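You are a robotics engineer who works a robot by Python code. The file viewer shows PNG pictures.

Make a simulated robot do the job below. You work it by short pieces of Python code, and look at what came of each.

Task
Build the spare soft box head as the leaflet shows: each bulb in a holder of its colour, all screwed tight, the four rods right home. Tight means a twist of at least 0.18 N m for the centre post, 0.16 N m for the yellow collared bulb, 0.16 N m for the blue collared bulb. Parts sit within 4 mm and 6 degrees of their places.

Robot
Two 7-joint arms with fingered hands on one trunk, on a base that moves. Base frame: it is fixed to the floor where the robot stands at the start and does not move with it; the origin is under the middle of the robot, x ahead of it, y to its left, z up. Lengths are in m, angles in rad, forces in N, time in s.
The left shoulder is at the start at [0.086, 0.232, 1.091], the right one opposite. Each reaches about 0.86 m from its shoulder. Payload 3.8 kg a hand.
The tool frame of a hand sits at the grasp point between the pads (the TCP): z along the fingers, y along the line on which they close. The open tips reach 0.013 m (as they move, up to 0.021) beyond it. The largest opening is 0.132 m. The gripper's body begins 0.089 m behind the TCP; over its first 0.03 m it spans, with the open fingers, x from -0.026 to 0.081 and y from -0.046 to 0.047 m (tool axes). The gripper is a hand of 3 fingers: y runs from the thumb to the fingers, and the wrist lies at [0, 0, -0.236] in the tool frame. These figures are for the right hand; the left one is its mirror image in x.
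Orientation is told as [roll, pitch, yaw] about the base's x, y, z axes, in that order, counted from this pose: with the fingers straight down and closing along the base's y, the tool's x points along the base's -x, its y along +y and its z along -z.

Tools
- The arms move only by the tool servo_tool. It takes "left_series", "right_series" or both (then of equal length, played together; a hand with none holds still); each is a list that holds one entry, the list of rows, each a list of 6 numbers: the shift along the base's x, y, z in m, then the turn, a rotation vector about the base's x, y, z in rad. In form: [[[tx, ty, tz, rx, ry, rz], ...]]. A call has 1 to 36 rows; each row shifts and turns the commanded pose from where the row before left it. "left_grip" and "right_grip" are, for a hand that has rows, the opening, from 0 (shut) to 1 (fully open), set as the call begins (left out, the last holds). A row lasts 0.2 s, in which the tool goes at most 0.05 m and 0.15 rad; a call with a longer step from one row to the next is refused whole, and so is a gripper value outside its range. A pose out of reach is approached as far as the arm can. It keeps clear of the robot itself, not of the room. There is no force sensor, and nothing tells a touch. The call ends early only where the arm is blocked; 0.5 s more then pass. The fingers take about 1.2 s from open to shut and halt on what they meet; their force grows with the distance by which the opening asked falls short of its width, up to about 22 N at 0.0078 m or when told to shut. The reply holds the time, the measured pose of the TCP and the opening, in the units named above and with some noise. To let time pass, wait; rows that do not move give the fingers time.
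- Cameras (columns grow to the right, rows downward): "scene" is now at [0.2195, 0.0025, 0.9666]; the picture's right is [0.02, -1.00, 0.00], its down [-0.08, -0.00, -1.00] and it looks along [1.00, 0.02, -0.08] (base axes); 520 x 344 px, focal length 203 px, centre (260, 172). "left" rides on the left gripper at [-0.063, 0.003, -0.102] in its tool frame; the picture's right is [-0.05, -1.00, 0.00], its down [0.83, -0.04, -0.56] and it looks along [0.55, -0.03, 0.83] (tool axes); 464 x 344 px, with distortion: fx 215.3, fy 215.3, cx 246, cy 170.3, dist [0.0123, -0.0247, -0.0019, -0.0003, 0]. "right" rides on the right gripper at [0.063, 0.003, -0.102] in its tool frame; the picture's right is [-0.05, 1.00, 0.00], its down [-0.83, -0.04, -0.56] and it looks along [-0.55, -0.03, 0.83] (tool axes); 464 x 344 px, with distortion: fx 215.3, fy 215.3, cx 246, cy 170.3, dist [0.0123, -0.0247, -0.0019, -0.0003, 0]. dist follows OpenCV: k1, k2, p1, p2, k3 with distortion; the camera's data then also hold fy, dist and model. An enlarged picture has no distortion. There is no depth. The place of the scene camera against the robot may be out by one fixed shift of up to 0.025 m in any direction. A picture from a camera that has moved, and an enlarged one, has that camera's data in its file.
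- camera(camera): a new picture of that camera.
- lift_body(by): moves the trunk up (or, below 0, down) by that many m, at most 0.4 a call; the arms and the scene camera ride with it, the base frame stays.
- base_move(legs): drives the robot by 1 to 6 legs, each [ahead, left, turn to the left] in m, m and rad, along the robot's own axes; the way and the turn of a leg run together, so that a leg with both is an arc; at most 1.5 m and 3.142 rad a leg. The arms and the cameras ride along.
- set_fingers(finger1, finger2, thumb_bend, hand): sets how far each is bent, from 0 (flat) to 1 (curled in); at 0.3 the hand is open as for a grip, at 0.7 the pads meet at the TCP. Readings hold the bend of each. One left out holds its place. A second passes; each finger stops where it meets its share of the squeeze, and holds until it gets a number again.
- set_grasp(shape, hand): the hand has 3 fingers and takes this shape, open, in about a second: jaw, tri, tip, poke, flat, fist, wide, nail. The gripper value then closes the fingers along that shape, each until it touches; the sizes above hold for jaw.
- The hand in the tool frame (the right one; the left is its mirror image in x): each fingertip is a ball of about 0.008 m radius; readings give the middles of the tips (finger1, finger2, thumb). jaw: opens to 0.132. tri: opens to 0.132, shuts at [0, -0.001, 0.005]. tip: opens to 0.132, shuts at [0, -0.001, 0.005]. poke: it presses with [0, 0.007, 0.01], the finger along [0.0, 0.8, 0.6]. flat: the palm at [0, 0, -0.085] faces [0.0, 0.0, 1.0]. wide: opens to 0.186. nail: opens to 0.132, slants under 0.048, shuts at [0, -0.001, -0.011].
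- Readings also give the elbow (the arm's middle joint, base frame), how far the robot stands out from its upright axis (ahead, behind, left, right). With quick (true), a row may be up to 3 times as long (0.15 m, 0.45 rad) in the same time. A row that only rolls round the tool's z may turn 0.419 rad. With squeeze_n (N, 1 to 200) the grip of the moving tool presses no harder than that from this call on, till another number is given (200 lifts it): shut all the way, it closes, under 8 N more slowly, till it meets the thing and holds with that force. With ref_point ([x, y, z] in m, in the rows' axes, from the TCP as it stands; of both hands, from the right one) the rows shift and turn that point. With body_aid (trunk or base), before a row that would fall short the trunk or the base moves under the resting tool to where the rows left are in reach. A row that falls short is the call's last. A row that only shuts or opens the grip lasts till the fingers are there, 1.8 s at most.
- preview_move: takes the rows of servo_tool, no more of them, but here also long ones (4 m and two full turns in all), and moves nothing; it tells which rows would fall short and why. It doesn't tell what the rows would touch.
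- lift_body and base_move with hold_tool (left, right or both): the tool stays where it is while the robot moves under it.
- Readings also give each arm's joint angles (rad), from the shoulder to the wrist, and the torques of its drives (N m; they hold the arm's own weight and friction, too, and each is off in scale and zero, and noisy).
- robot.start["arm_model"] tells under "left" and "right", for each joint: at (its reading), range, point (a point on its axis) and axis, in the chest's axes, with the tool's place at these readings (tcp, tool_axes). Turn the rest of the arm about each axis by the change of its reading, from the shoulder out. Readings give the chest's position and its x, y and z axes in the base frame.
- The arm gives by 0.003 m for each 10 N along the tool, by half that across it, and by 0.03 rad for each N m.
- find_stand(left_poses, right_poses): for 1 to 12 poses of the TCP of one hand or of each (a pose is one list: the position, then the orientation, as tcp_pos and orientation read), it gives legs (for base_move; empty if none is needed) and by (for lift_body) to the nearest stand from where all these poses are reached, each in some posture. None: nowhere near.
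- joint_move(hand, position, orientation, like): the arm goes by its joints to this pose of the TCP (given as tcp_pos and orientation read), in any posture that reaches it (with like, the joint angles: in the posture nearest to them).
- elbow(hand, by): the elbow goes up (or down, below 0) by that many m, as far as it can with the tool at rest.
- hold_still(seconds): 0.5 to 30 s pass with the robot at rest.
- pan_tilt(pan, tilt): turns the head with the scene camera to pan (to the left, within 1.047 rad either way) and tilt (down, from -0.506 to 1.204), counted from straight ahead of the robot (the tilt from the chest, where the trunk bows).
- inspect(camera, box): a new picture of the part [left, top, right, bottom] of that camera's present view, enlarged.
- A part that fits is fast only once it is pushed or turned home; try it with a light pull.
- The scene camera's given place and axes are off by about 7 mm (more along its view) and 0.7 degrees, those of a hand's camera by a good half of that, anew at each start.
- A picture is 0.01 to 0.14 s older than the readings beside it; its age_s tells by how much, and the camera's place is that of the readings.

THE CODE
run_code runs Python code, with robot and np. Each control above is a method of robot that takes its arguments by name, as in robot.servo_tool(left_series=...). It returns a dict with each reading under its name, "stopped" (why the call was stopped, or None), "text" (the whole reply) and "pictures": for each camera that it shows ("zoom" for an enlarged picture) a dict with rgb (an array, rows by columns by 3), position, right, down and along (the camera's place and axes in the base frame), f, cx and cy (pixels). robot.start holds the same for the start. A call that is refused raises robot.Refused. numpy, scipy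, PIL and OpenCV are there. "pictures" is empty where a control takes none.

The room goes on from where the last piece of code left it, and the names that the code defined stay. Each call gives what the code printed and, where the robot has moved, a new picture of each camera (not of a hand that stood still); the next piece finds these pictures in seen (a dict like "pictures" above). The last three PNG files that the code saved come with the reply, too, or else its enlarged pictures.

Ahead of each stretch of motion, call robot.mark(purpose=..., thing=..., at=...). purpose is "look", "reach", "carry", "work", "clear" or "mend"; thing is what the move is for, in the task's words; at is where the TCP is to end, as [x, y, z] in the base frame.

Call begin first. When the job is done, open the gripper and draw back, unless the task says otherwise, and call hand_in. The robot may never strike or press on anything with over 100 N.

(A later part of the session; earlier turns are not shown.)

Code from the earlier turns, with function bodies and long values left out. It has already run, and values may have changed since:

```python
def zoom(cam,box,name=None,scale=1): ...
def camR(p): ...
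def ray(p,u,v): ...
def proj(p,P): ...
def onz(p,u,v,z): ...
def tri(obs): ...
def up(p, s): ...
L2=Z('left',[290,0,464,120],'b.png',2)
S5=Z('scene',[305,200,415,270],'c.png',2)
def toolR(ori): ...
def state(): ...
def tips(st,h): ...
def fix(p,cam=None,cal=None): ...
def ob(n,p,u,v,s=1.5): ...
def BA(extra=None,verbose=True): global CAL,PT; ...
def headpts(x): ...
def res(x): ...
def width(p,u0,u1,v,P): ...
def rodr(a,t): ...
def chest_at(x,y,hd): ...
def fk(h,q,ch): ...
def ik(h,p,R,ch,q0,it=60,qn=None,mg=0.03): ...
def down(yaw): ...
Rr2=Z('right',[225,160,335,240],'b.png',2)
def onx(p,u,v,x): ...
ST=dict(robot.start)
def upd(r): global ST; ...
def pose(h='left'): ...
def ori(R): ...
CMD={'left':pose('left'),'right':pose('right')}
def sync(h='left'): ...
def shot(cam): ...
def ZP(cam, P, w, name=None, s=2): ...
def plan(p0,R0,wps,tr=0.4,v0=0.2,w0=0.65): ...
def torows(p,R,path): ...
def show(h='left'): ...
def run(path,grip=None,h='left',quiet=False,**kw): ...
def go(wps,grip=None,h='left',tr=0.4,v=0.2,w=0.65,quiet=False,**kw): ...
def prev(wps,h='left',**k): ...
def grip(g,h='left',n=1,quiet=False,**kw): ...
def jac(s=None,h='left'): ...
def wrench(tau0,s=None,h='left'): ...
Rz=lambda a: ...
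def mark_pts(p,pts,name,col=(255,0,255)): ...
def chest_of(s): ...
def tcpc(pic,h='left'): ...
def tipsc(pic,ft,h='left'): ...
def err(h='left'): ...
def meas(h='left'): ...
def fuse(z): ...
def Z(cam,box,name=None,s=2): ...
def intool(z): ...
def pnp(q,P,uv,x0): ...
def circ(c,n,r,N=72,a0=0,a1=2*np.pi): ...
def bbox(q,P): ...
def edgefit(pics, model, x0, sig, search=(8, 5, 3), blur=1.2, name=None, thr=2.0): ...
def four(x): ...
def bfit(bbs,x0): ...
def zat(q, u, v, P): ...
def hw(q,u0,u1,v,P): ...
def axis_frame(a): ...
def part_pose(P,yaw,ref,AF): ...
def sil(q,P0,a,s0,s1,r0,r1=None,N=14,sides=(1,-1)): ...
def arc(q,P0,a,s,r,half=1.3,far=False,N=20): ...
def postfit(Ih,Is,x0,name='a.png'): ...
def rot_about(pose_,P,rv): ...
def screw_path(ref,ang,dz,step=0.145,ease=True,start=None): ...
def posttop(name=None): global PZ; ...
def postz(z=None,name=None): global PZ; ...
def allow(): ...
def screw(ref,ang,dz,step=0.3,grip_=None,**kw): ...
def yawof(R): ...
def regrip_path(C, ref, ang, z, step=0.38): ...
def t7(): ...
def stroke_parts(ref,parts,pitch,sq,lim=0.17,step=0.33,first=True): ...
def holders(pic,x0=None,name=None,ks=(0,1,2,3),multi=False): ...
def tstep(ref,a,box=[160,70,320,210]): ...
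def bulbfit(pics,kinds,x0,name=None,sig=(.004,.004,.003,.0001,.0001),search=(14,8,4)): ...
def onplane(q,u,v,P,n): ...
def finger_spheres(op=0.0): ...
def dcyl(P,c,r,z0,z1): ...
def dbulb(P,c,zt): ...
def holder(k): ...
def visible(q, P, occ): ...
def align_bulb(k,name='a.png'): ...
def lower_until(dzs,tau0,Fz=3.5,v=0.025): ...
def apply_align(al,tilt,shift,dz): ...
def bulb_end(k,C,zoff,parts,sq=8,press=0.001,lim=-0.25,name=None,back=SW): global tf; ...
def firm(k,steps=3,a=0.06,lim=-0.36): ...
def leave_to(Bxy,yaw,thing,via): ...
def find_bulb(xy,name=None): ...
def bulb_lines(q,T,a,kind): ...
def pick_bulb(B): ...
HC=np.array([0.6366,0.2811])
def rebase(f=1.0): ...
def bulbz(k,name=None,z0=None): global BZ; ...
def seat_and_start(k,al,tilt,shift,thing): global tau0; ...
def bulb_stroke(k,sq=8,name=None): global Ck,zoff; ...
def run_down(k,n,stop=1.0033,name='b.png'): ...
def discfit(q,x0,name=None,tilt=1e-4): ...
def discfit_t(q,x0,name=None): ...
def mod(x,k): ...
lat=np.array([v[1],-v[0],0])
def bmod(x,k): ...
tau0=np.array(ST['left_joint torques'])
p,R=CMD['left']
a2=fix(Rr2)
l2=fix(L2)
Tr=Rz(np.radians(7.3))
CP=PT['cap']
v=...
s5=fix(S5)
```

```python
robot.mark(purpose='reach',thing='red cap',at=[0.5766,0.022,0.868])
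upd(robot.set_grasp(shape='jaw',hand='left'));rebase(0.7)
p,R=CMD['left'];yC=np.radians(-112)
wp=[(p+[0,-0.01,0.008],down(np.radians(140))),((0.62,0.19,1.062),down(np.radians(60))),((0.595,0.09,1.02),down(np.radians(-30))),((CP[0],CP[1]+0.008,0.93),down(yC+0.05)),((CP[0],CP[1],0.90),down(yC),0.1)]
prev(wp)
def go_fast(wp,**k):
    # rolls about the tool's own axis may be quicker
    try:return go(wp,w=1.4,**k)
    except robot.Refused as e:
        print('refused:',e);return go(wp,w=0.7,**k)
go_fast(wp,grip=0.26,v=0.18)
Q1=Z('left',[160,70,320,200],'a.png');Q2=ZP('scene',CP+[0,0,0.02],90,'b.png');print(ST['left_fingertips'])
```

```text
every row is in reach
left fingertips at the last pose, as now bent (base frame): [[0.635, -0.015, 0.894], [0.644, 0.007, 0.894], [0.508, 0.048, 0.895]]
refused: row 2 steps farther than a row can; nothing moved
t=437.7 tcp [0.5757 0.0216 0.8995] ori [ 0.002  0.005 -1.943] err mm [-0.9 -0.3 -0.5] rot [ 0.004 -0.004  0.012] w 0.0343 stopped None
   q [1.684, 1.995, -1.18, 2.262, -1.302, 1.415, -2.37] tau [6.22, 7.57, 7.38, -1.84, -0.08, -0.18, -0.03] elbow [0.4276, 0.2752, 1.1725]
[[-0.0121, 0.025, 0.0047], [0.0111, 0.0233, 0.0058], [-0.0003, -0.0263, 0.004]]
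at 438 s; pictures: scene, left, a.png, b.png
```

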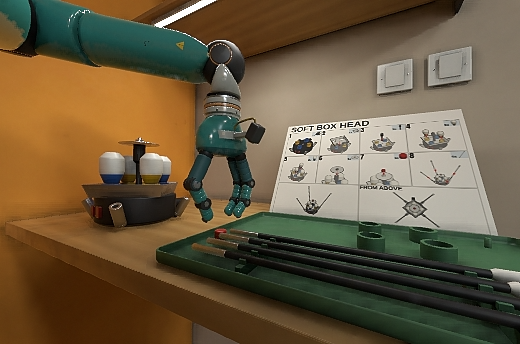

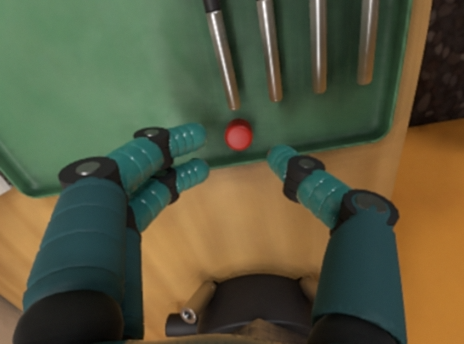

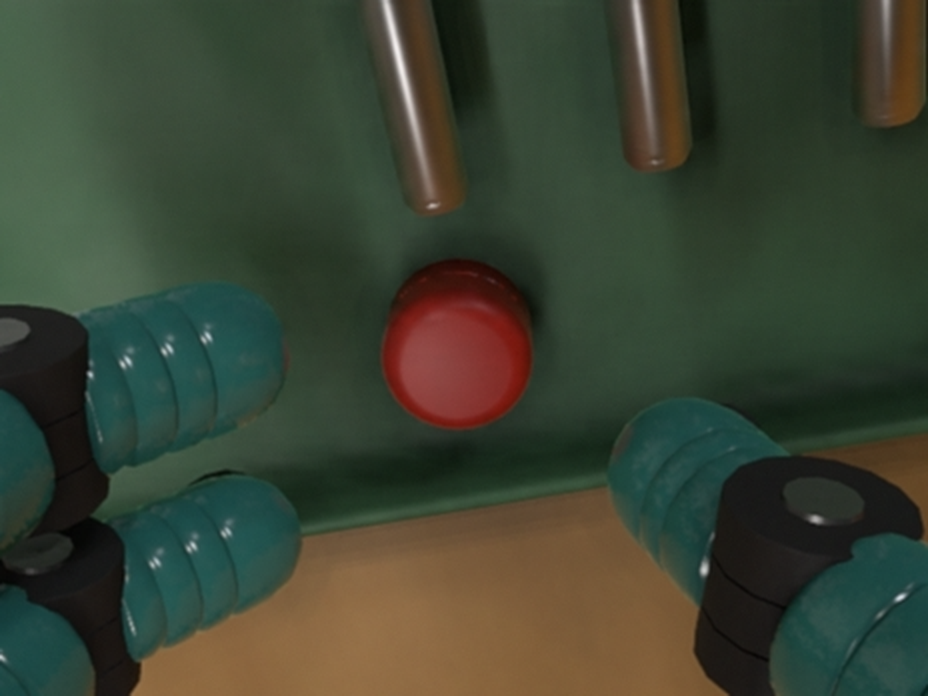

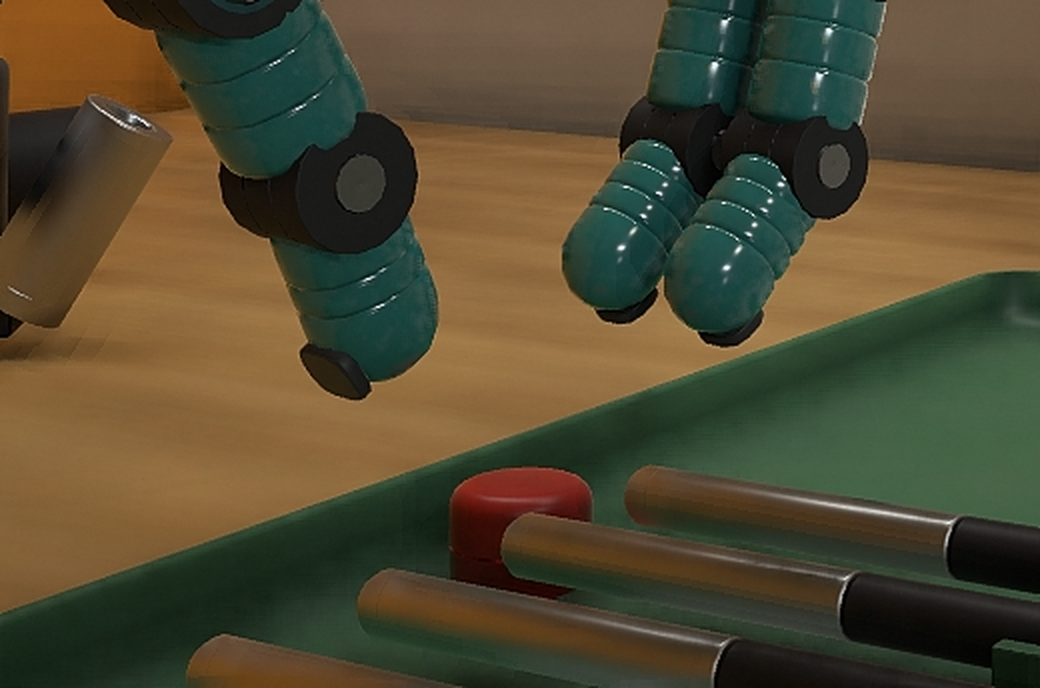

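```python
def cap_lines(q,T,a,kind):
    # T top centre, a axis pointing down
    if kind=='top':return [arc(q,T,a,0.0018,0.0098,1.5,far=True,N=30),arc(q,T,a,0.0125,0.0099,1.2,N=24)]
    return sil(q,T,a,0.003,0.012,0.0099,N=10)+[arc(q,T,a,0.0,0.008,1.0,far=(q['position'][2]>T[2]),N=14)]
q1=fix(Q1);q2=fix(Q2)
xc,m=edgefit([q1,q2],lambda x,k:cap_lines([q1,q2][k],x[:3],[0,0,-1],['top','side'][k]),CP,[.003,.003,.002],search=(12,6,3),name='a.png');print(xc,m)
RT=Z('left',[190,0,400,130]);rt=fix(RT)
rebase(0.7);p,R=CMD['left'];R=down(yC-0.005)
go([(np.r_[xc[:2],0.8695]-R@np.array([0,0.0018,0]),R)],v=0.05,grip=0.23);tau0=np.array(ST['left_joint torques'])
Q1=Z('left',[160,90,320,220],'b.png');Q2=ZP('scene',CP+[0,0,0.01],70,'c.png');q=intool(Q1)
xt,m=edgefit([q],lambda x,k:cap_lines(q,x[:3],[0,0,1],'top'),[0,0.0018,0.002],[.003,.003,.0005],search=(12,6,3));print(xt,m,ST['left_fingertips'])
```

```text
[0.5778 0.0227 0.8674] 0.5774905020735037
t=439.3 tcp [0.5744 0.023  0.869 ] ori [ 0.001  0.004 -1.953] err mm [-1.7 -0.4 -0.5] rot [ 0.003 -0.002  0.007] w 0.0298 stopped None
   q [1.62, 1.984, -1.22, 2.279, -1.368, 1.328, -2.37] tau [6.18, 7.33, 7.27, -2.01, -0.08, -0.14, -0.03] elbow [0.4317, 0.2751, 1.1754]
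[-0.0019  0.0015 -0.0007] 0.5068837807779436 [[-0.0117, 0.0229, 0.0059], [0.0118, 0.0229, 0.0056], [0.0004, -0.0239, 0.0033]]
at 439 s; pictures: scene, left, a.png, b.png, c.png
```

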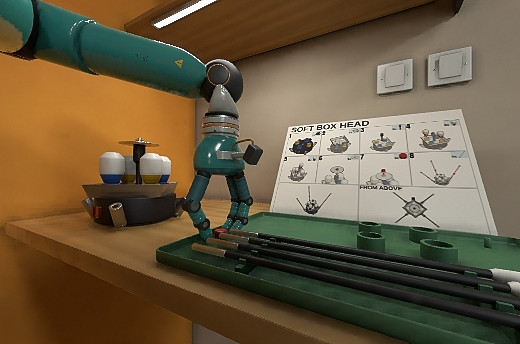

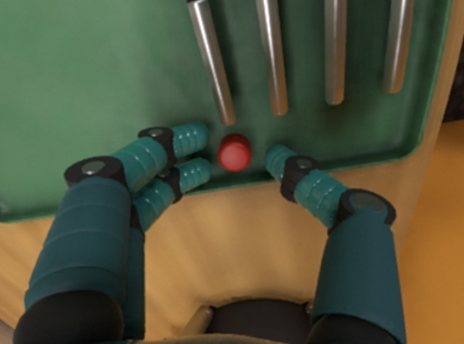

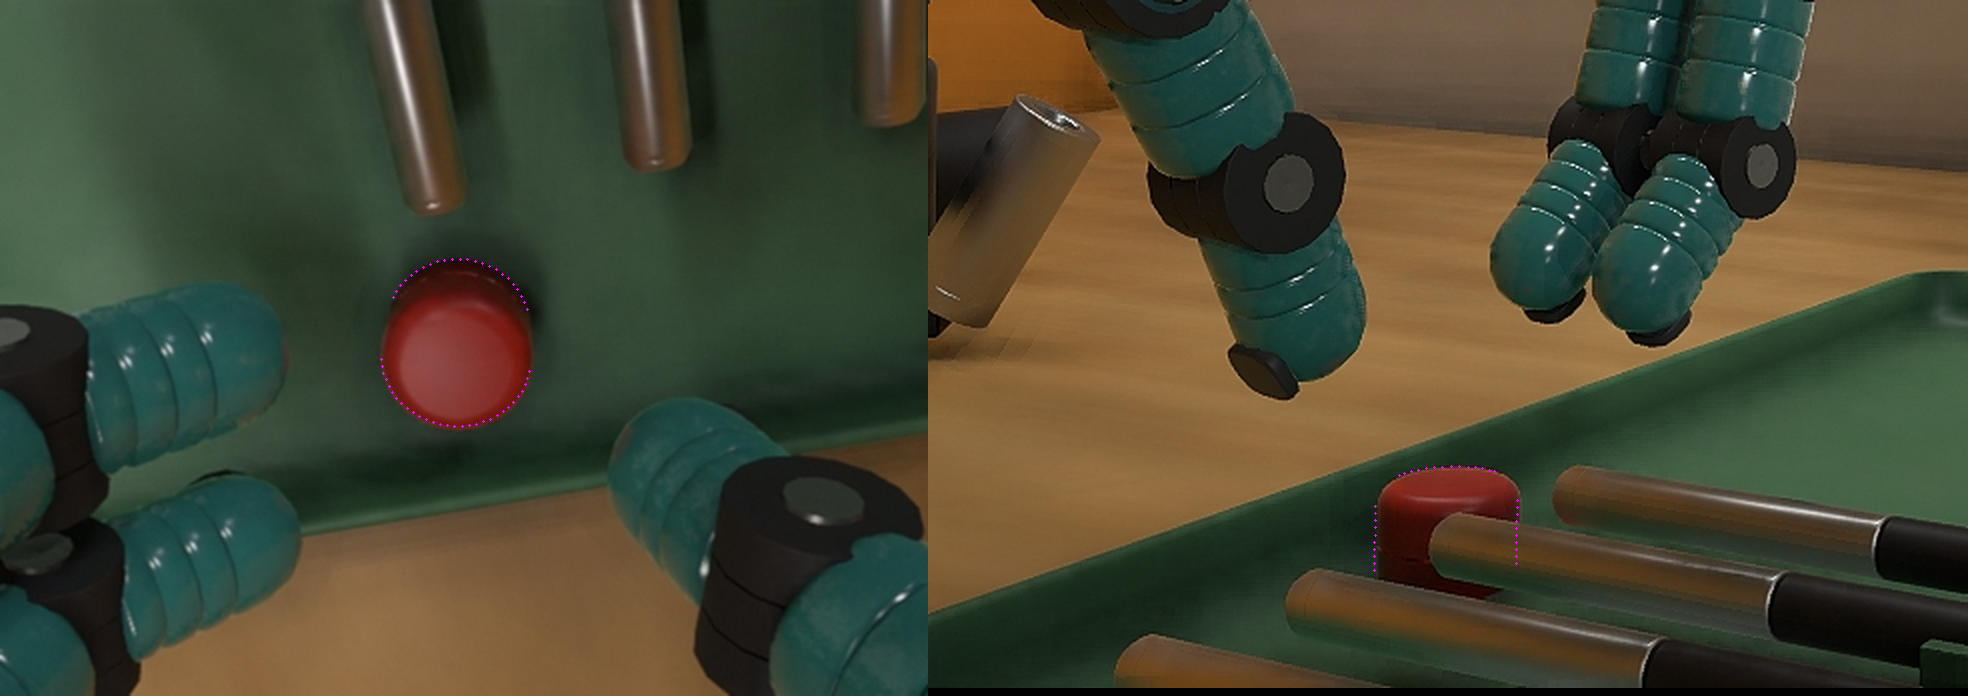

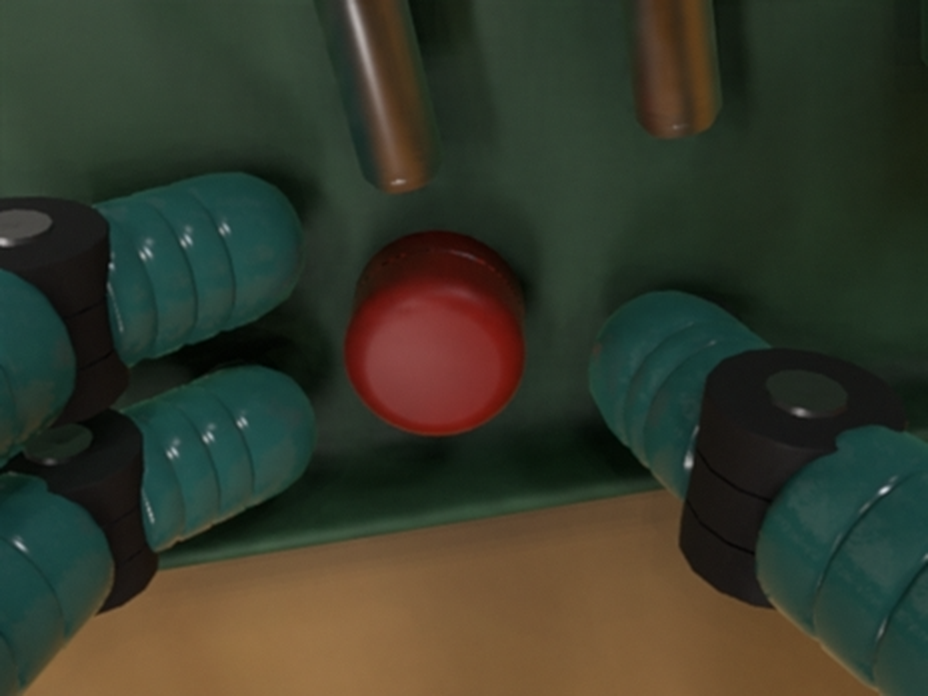

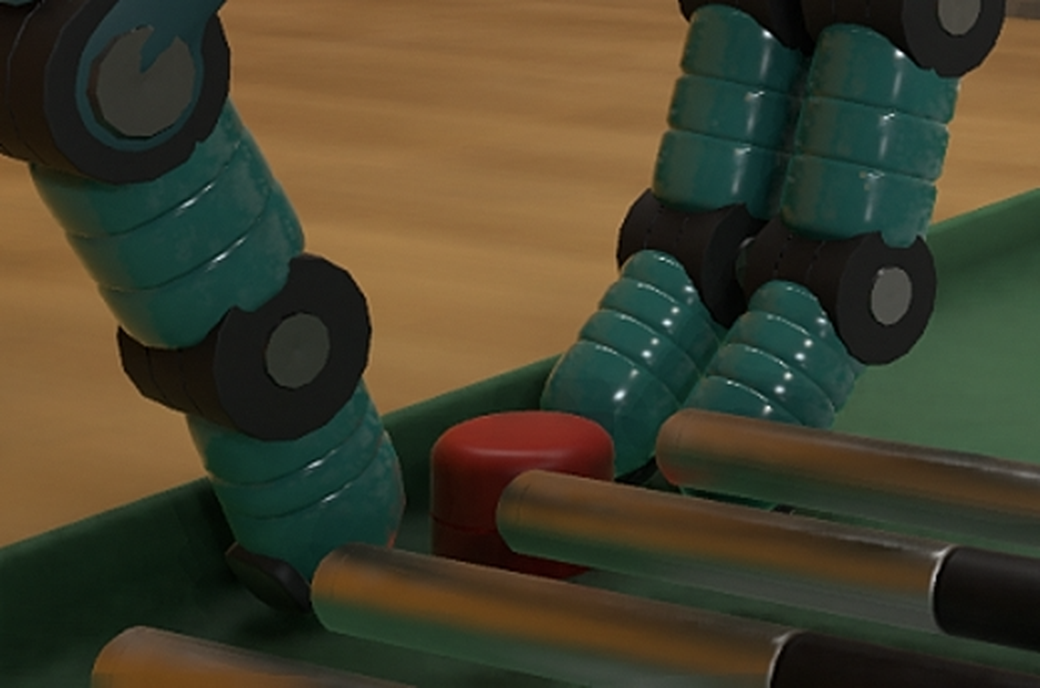

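```python
p,R=CMD['left'];p=p+R@np.array([-0.0006,0,0.0012])
run([(p,R)],quiet=True)
run([(p,R),(p,R),(p,R)],grip=0.0,squeeze_n=8);print(wrench(tau0),ST['left_fingertips'])
Q1=Z('left',[160,90,320,220],'b.png')
if abs(ST['left_fingertips'][2][1])<0.019:
    robot.mark(purpose='carry',thing='red cap',at=[0.6366,0.2811,1.05])
    go([(p+[0,0,0.035],R)],v=0.07,grip=0.0,squeeze_n=12);print(ST['left_fingertips'])
Q3=Z('left',[160,90,320,220],'a.png');Q2=ZP('scene',meas()[0],60,'c.png')
```

```text
t=441.5 tcp [0.5748 0.0235 0.8689] ori [ 0.002  0.003 -1.951] err mm [-1.1  0.7  0.6] rot [ 0.002 -0.003  0.009] w 0.0128 stopped None
   q [1.618, 1.984, -1.222, 2.281, -1.37, 1.325, -2.368] tau [6.36, 7.05, 7.28, -2.06, -0.16, -0.26, -0.07] elbow [0.4317, 0.2751, 1.1754]
[ 0.51 -0.47 -0.46  0.03  0.01 -0.04] [[-0.0119, 0.0127, 0.0051], [0.0115, 0.0133, 0.0045], [-0.0001, -0.0153, 0.0034]]
t=442.9 tcp [0.5751 0.0222 0.9034] ori [ 0.004  0.003 -1.951] err mm [-0.8 -0.6  0.1] rot [ 0.001 -0.005  0.009] w 0.0122 stopped None
   q [1.667, 2.004, -1.152, 2.265, -1.292, 1.419, -2.382] tau [6.91, 6.75, 7.86, -2.58, 0.03, 0.04, -0.07] elbow [0.4246, 0.2813, 1.1775]
[[-0.0119, 0.0127, 0.0051], [0.0119, 0.0118, 0.0043], [-0.0004, -0.0139, 0.0024]]
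at 443 s; pictures: scene, left, b.png, a.png, c.png
```

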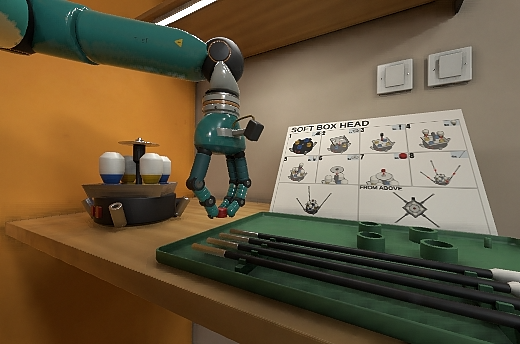

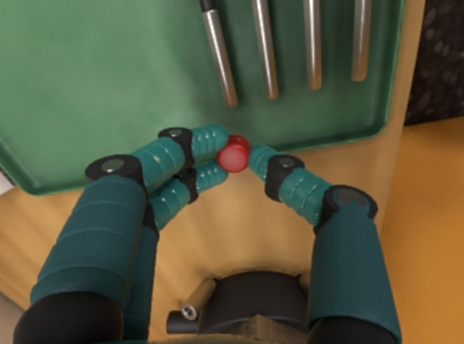

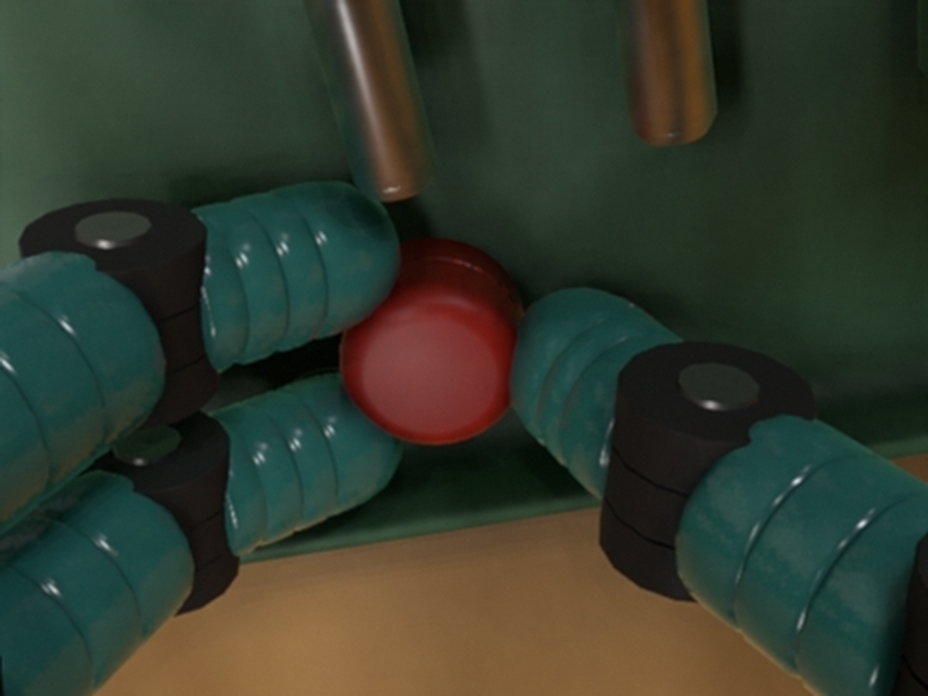

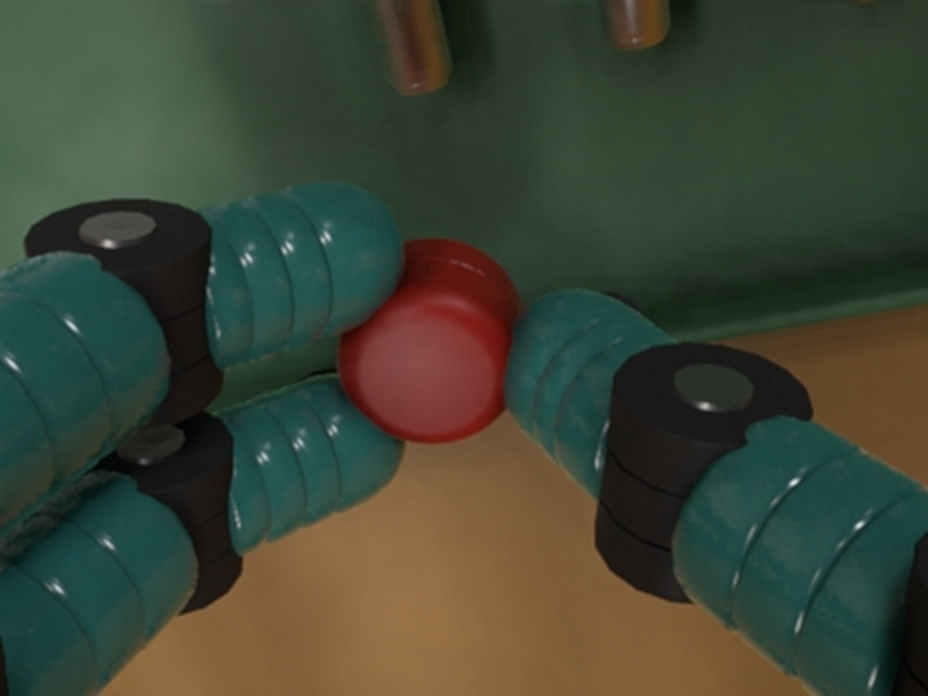

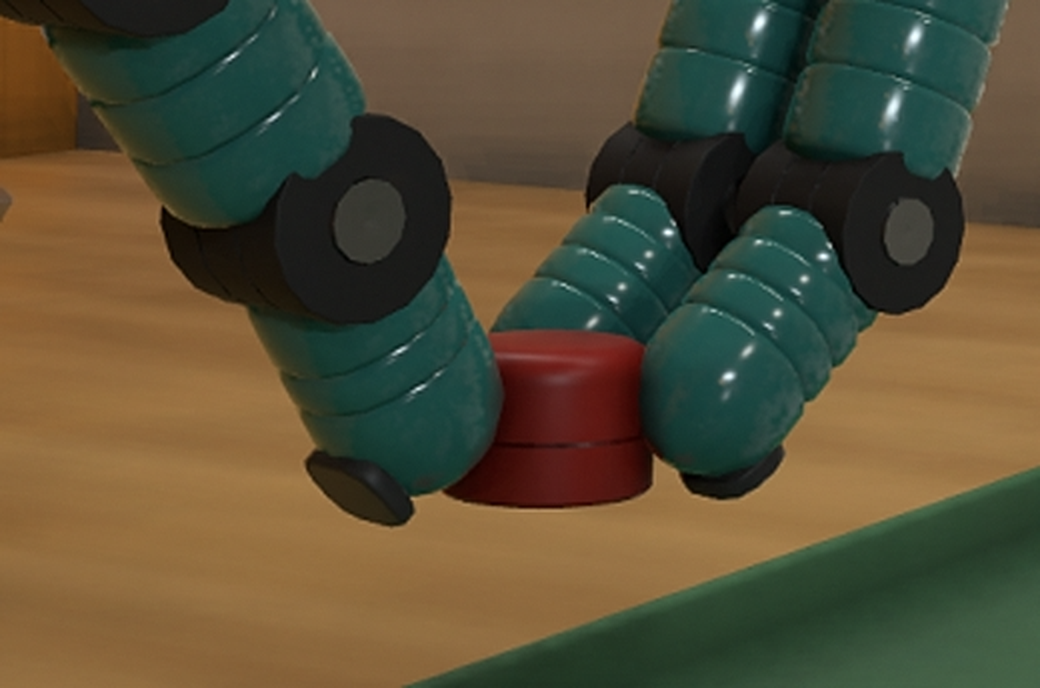

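```python
q3=fix(Q3);q2=fix(Q2);pm,Rm=meas()
def capmod(x,k):
    a=-np.array([x[3],x[4],1.]);T=x[:3];r,H=x[5],x[6]
    if k==0:return [arc(q3,T,a,0.0018,r-0.0002,0.9,far=True,N=30),arc(q3,T,a,H-0.0003,r,1.0,N=24)[4:-4]]
    T=T+[0,0,x[7]]
    return [arc(q2,T,a,H,r,1.3,N=30),arc(q2,T,a,H-0.0045,r,0.6,N=14),arc(q2,T,a,0.0,r-0.002,0.9,far=True,N=14)]
xc,m=edgefit([q3,q2],capmod,np.r_[pm+Rm@np.array([-0.0003,0.002,0.0005]),0,0,0.01,0.0128,0],[.002,.002,.002,.05,.05,.0005,.001,.0007],search=(14,7,3),name='a.png');print(xc,m)
aC=-np.array([xc[3],xc[4],1])@Rm;bC=(xc[:3]-pm)@Rm+xc[6]*aC;print('axis in tool',aC,'bottom in tool',bC)
```

```text
[ 0.5768  0.0204  0.9057  0.0133 -0.019   0.0096  0.0136 -0.0027] 0.2092574580049204
axis in tool [ 0.0093 -0.0225  1.    ] bottom in tool [-0.0018  0.0017  0.0107]
at 443 s; pictures: a.png
```

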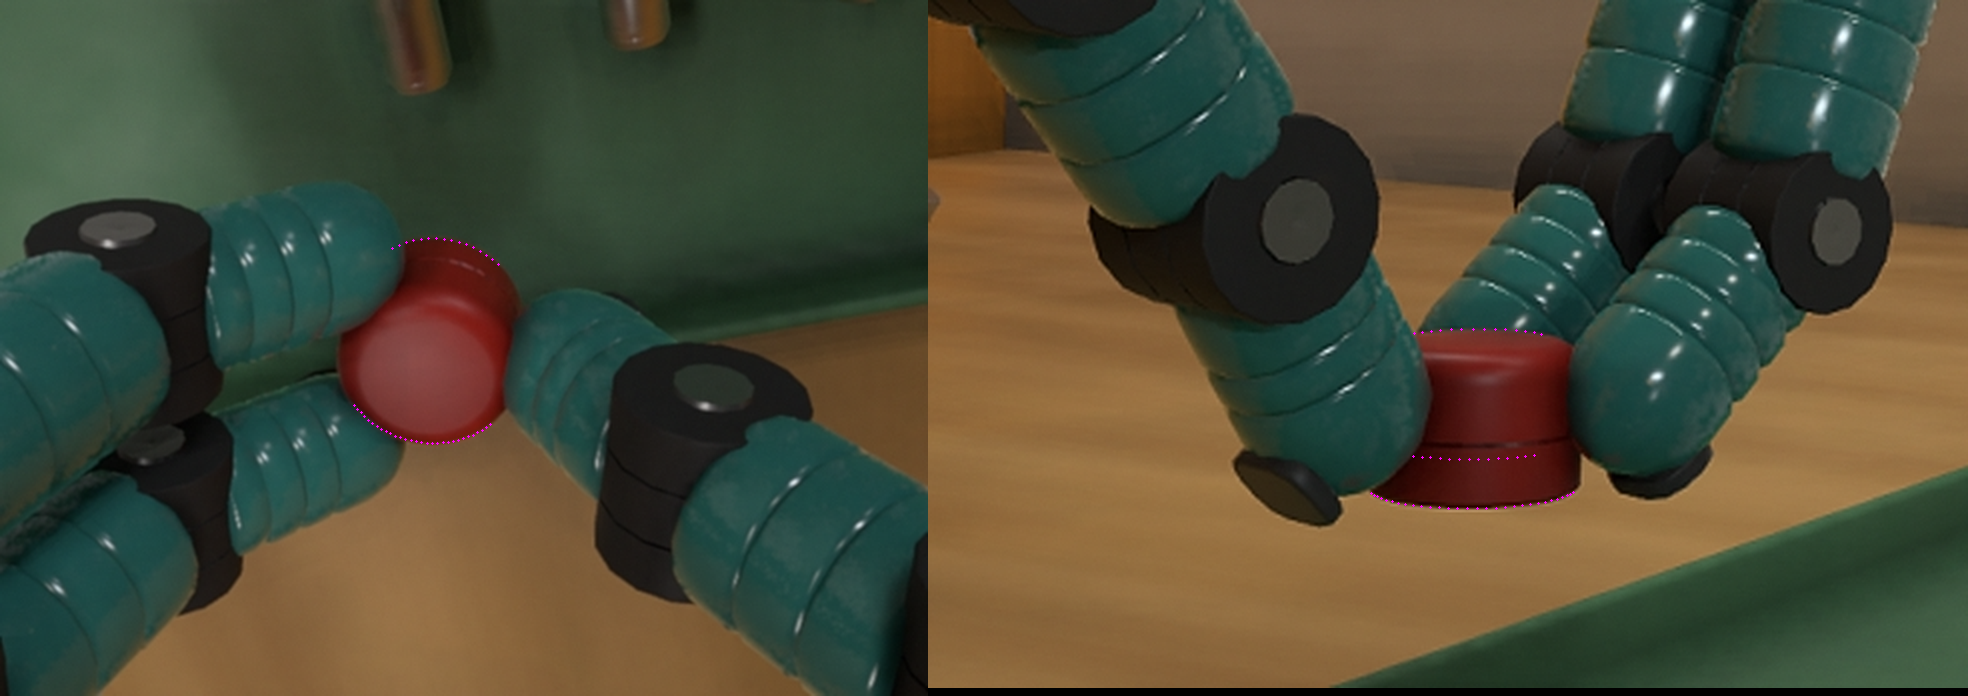

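```python
bC=np.array([-0.0007,0.0017,0.013]);AFc=axis_frame(np.array([0.005,-0.018,1]))
pg,Rg=part_pose(np.r_[HC,1.048],np.radians(-38),bC,AFc)
p,R=CMD['left']
go([((0.59,0.08,1.0),down(np.radians(-85))),(pg+[-0.012,-0.09,0.012],Rg),(pg+[0,-0.008,0.01],Rg,0.12),(pg,Rg,0.05)],v=0.2)
U1=Z('left',[185,100,290,190],'a.png');U2=ZP('scene',np.r_[HC,1.048],45,'b.png')
```

```text
t=446.5 tcp [0.6339 0.2799 1.0629] ori [ 0.018 -0.006 -0.656] err mm [-0.9 -0.1  1.9] rot [-0.001 -0.001  0.007] w 0.0121 stopped None
   q [1.627, 2.272, -1.04, 1.454, -1.189, 1.819, -2.058] tau [1.3, 8.65, 7.95, -2.1, -0.1, -0.14, -0.06] elbow [0.3425, 0.2969, 1.2085]
at 447 s; pictures: scene, left, a.png, b.png
```

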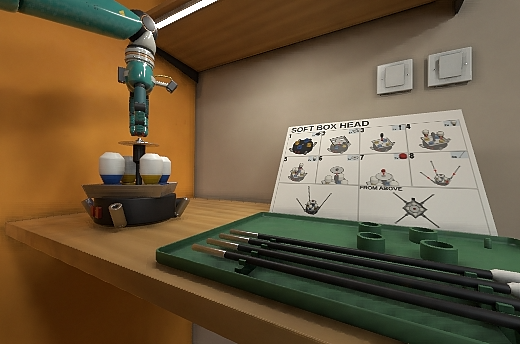

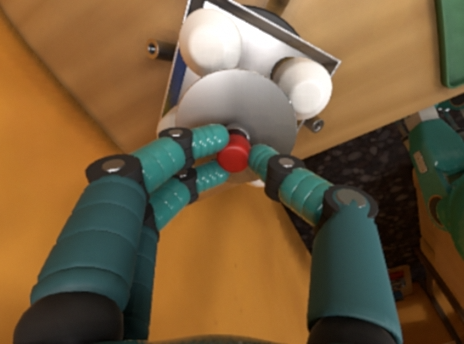

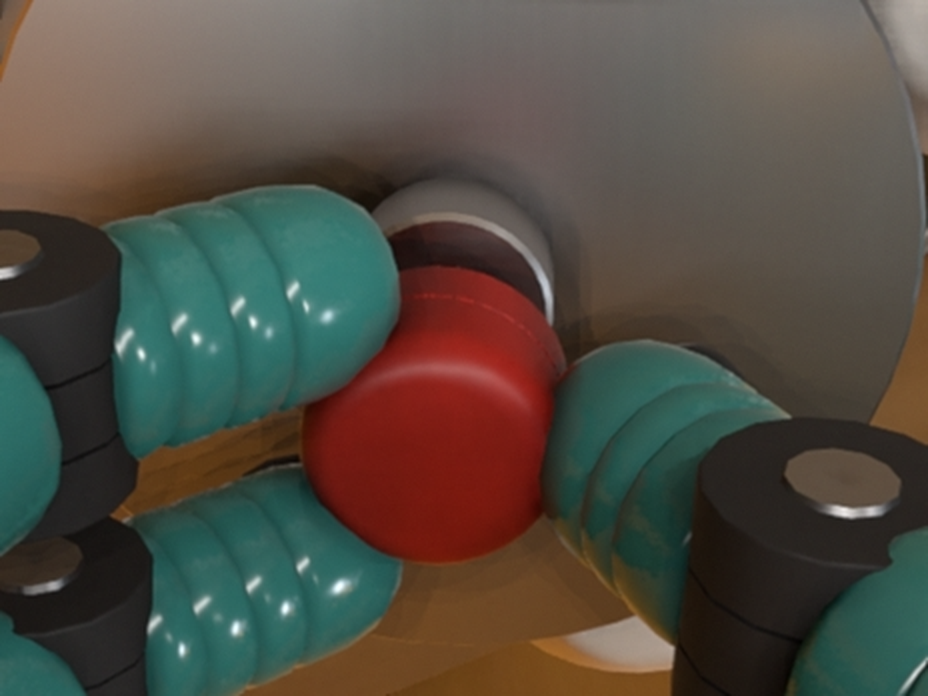

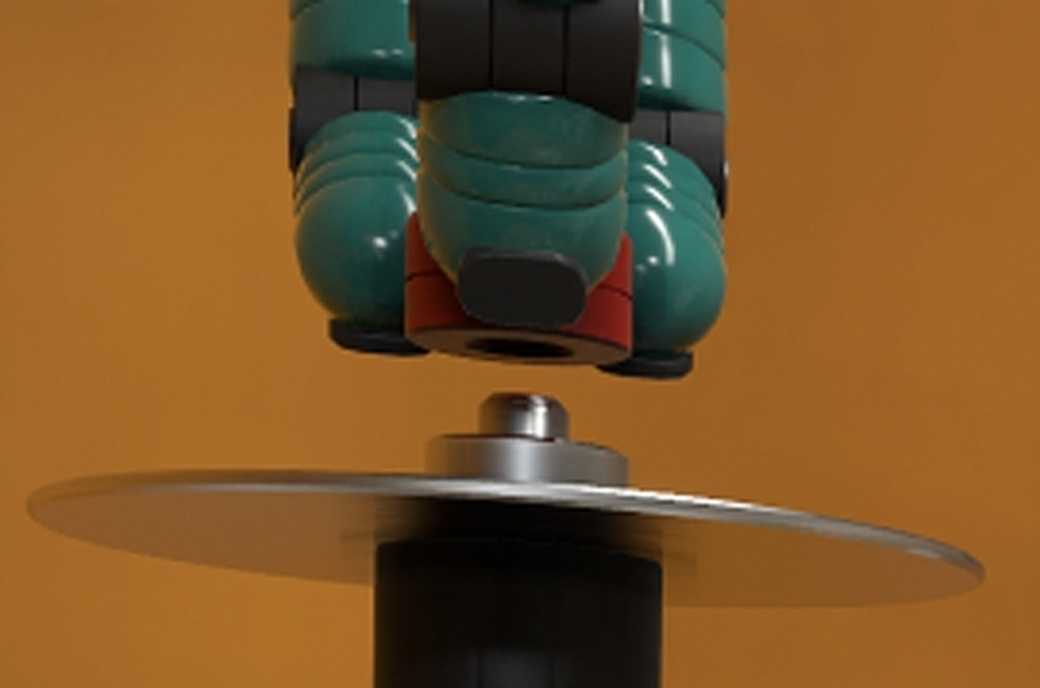

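```python
def cap_align(name='a.png'):
    U1=Z('left',[185,100,290,190]);U2=ZP('scene',np.r_[HC,1.046],45);u1=fix(U1);u2=fix(U2);pm,Rm=meas();b=pm+Rm@bC;up_=[0,0,1]
    xs,m=edgefit([u2],lambda x,k:[arc(u2,np.r_[b[:2],x[1]]+lat*x[0],up_,0,0.0098,0.9,far=True,N=20)]+sil(u2,np.r_[b[:2],x[1]]+lat*x[0],up_,0.0005,0.005,0.0098,N=8),[0,b[2]],[.002,.002],search=(14,7,3))
    xp,m=edgefit([u2],lambda x,k:sil(u2,np.r_[HC,x[1]]+lat*x[0],up_,-0.004,-0.001,0.0037,N=8)+[arc(u2,np.r_[HC,x[1]]+lat*x[0],up_,0,0.003,0.8,N=10)],[0,1.0425],[.002,.002],search=(10,5,3))
    gap=xs[1]-xp[1];dl=(np.r_[HC,0]-np.r_[b[:2],0])@lat+xp[0]-xs[0];print('gap to pin top mm',gap*1e3,'scene lateral mm',dl*1e3)
    zh=b[2]-gap-0.0055
    x,m=edgefit([u1],lambda x,k:[arc(u1,np.r_[x[:2],b[2]],up_,0.0002,0.0098,1.2,N=30)[10:] if False else arc(u1,np.r_[x[:2],b[2]],up_,0.0002,0.0098,1.2,N=30),arc(u1,np.r_[x[:2],b[2]],up_,0.0115,0.0096,0.7,far=True,N=20),arc(u1,np.r_[x[2:],zh],up_,0,0.0083,1.3,N=30),arc(u1,np.r_[x[2:],zh],up_,-0.0083,0.0087,1.2,N=30)],np.r_[b[:2],HC],[.002]*4,search=(14,7,3),name=name)
    d=np.r_[x[2:]-x[:2],0];print('hand: lat mm',d@lat*1e3,'radial mm',d@v*1e3,m);return dl,d@v,gap
dl,dr,gap=cap_align()
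```

```text
gap to pin top mm 7.304472755108593 scene lateral mm 0.6519414806279145
Traceback (most recent call last):
  File "code107", line 10, in <module>
    dl,dr,gap=cap_align()
              ~~~~~~~~~^^
  File "code107", line 9, in cap_align
    d=np.r_[x[2:]-x[:2],0];print('hand: lat mm',d@lat*1e3,'radial mm',d@v*1e3,m);return dl,d@v,gap
                                                                      ~^~
ValueError: matmul: Input operand 1 does not have enough dimensions (has 0, gufunc core with signature (n?,k),(k,m?)->(n?,m?) requires 1)
at 447 s; pictures: a.png
```

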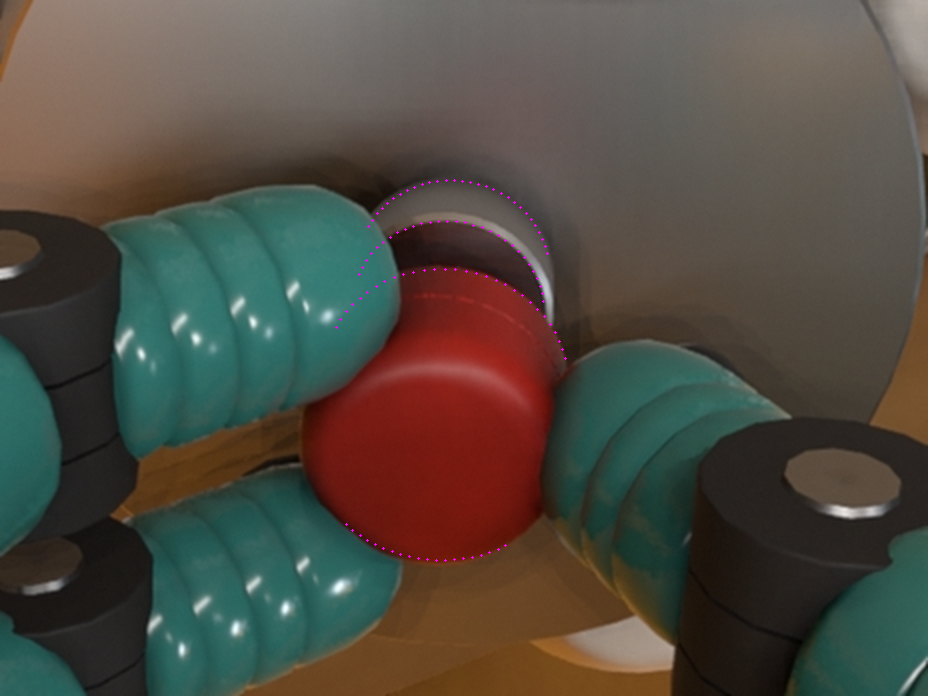

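```python
v=np.array([-lat[1],lat[0],0]);print(lat,v)
dl,dr,gap=cap_align()
```

```text
[ 0.7794 -0.6266  0.    ] [0.6266 0.7794 0.    ]
gap to pin top mm 7.322984999425408 scene lateral mm 0.652286173163126
hand: lat mm 0.07708196451717164 radial mm 0.6039808757961099 0.4648161598629136
at 447 s; pictures: a.png
```

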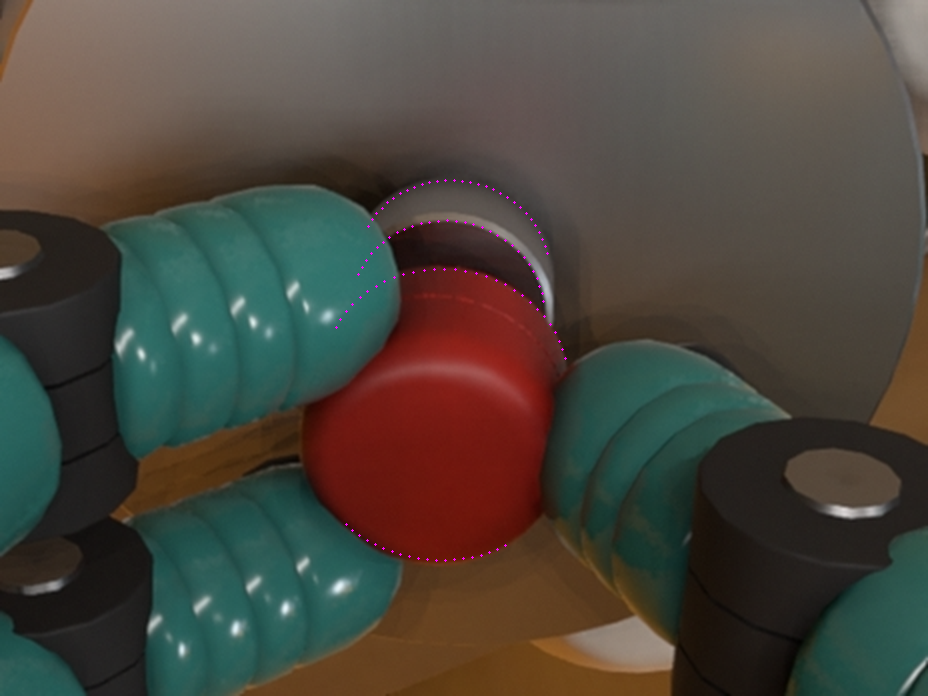

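```python
tau0=np.array(ST['left_joint torques'])
p,R=CMD['left'];p=p+0.0005*lat+0.0005*v
go([(p-[0,0,0.0015],R,0.01),(p-[0,0,0.0093],R,0.02)],tr=0.2,grip=0.0,squeeze_n=18);print(wrench(tau0),ST['left_fingertips'])
U1=Z('left',[185,100,290,190],'a.png');U2=ZP('scene',np.r_[HC,1.046],45,'b.png')
```

```text
t=447.6 tcp [0.6356 0.2795 1.0515] ori [ 0.018 -0.007 -0.657] err mm [ 0.1 -0.6 -0.2] rot [-0.001 -0.002  0.006] w 0.0119 stopped None
   q [1.623, 2.281, -1.072, 1.475, -1.18, 1.782, -2.058] tau [1.21, 8.98, 7.99, -2.68, -0.06, 0.0, -0.06] elbow [0.3412, 0.2976, 1.2096]
[-0.3   0.82  0.88 -0.2   0.07 -0.  ] [[-0.0119, 0.0122, 0.0033], [0.012, 0.0121, 0.0039], [-0.0004, -0.0139, 0.0041]]
at 448 s; pictures: scene, left, a.png, b.png
```

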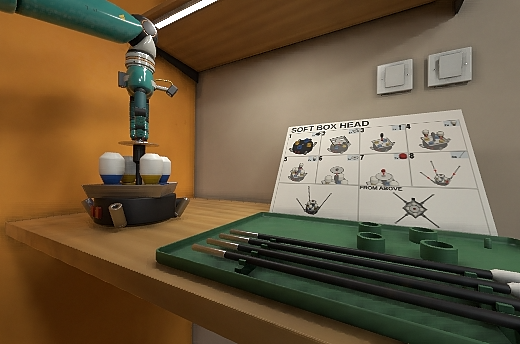

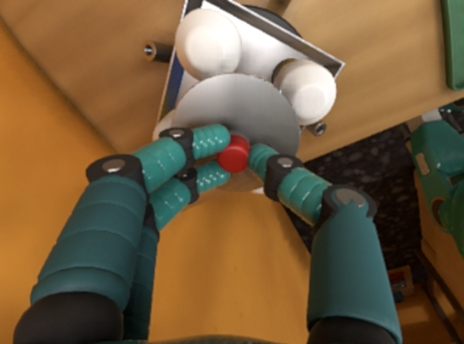

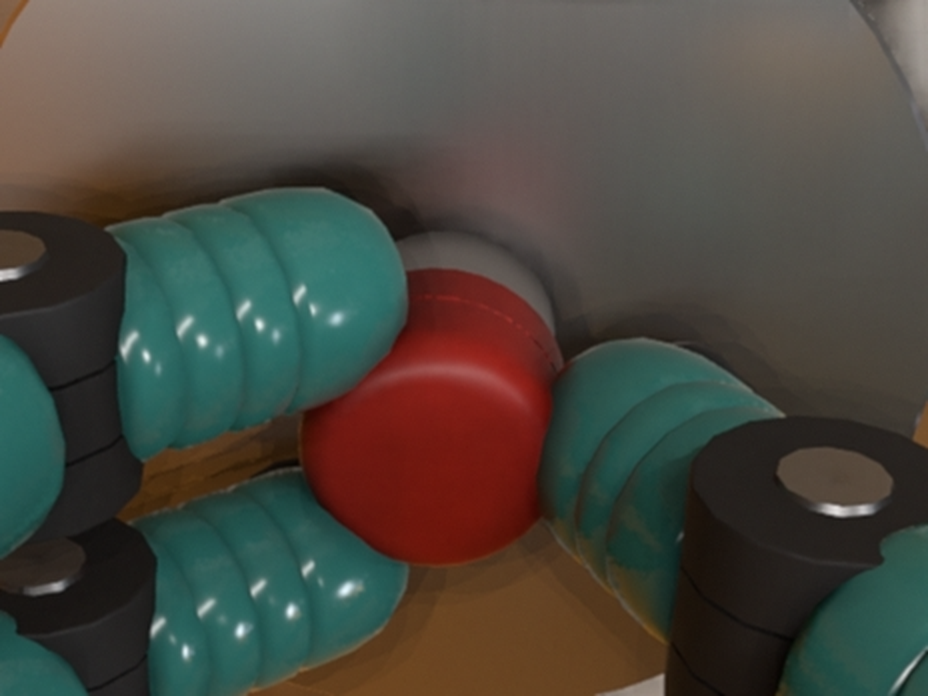

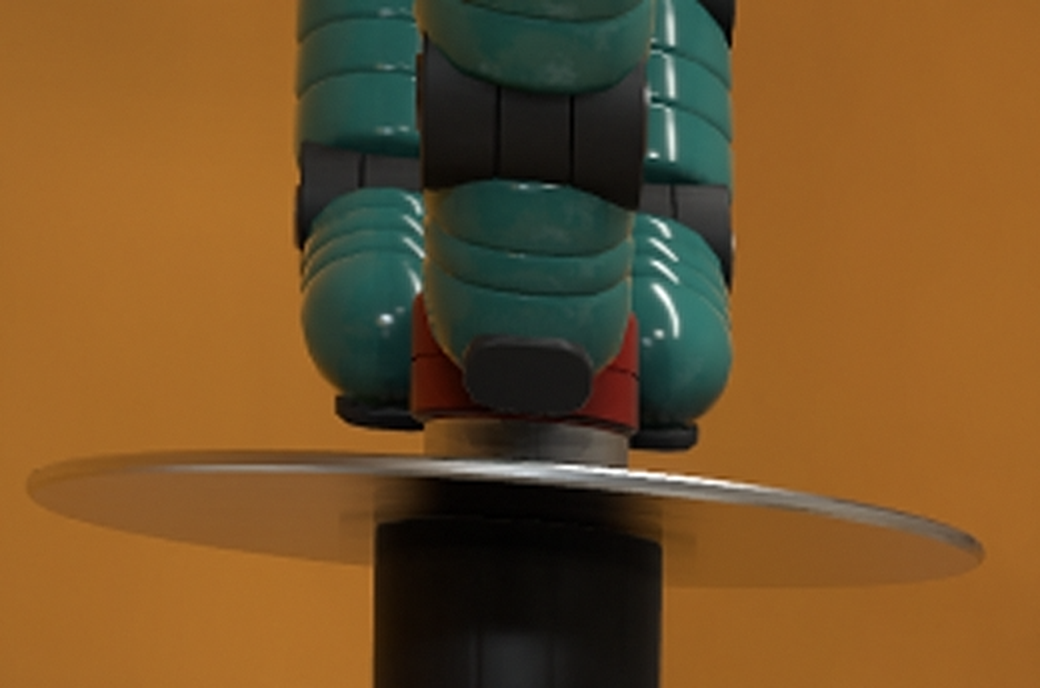

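```python
robot.mark(purpose='work',thing='red cap',at=[0.6356,0.2797,1.049])
for dz in (0.0025,0.0025):
    p,R=CMD['left'];go([(p-[0,0,dz],R)],v=0.01,tr=0.2,quiet=True);w=wrench(tau0);print(w,meas()[0],ST['left_fingertips'])
    U2=ZP('scene',np.r_[HC,1.046],45,'b%d.png'%len(str(w)))
    if w[2]<-12:break
U1=Z('left',[185,100,290,190],'a.png')
```

```text
[-1.05  0.54 -6.64 -0.26 -0.16  0.02] [0.6358 0.2798 1.0508] [[-0.0119, 0.0122, 0.0033], [0.012, 0.0121, 0.0039], [-0.0004, -0.0139, 0.0041]]
[  1.47   1.55 -15.28  -0.38   0.19  -0.06] [0.6358 0.28   1.0505] [[-0.0119, 0.0122, 0.0033], [0.012, 0.0121, 0.0039], [-0.0004, -0.0139, 0.0041]]
at 449 s; pictures: scene, b37.png, b43.png, a.png
```

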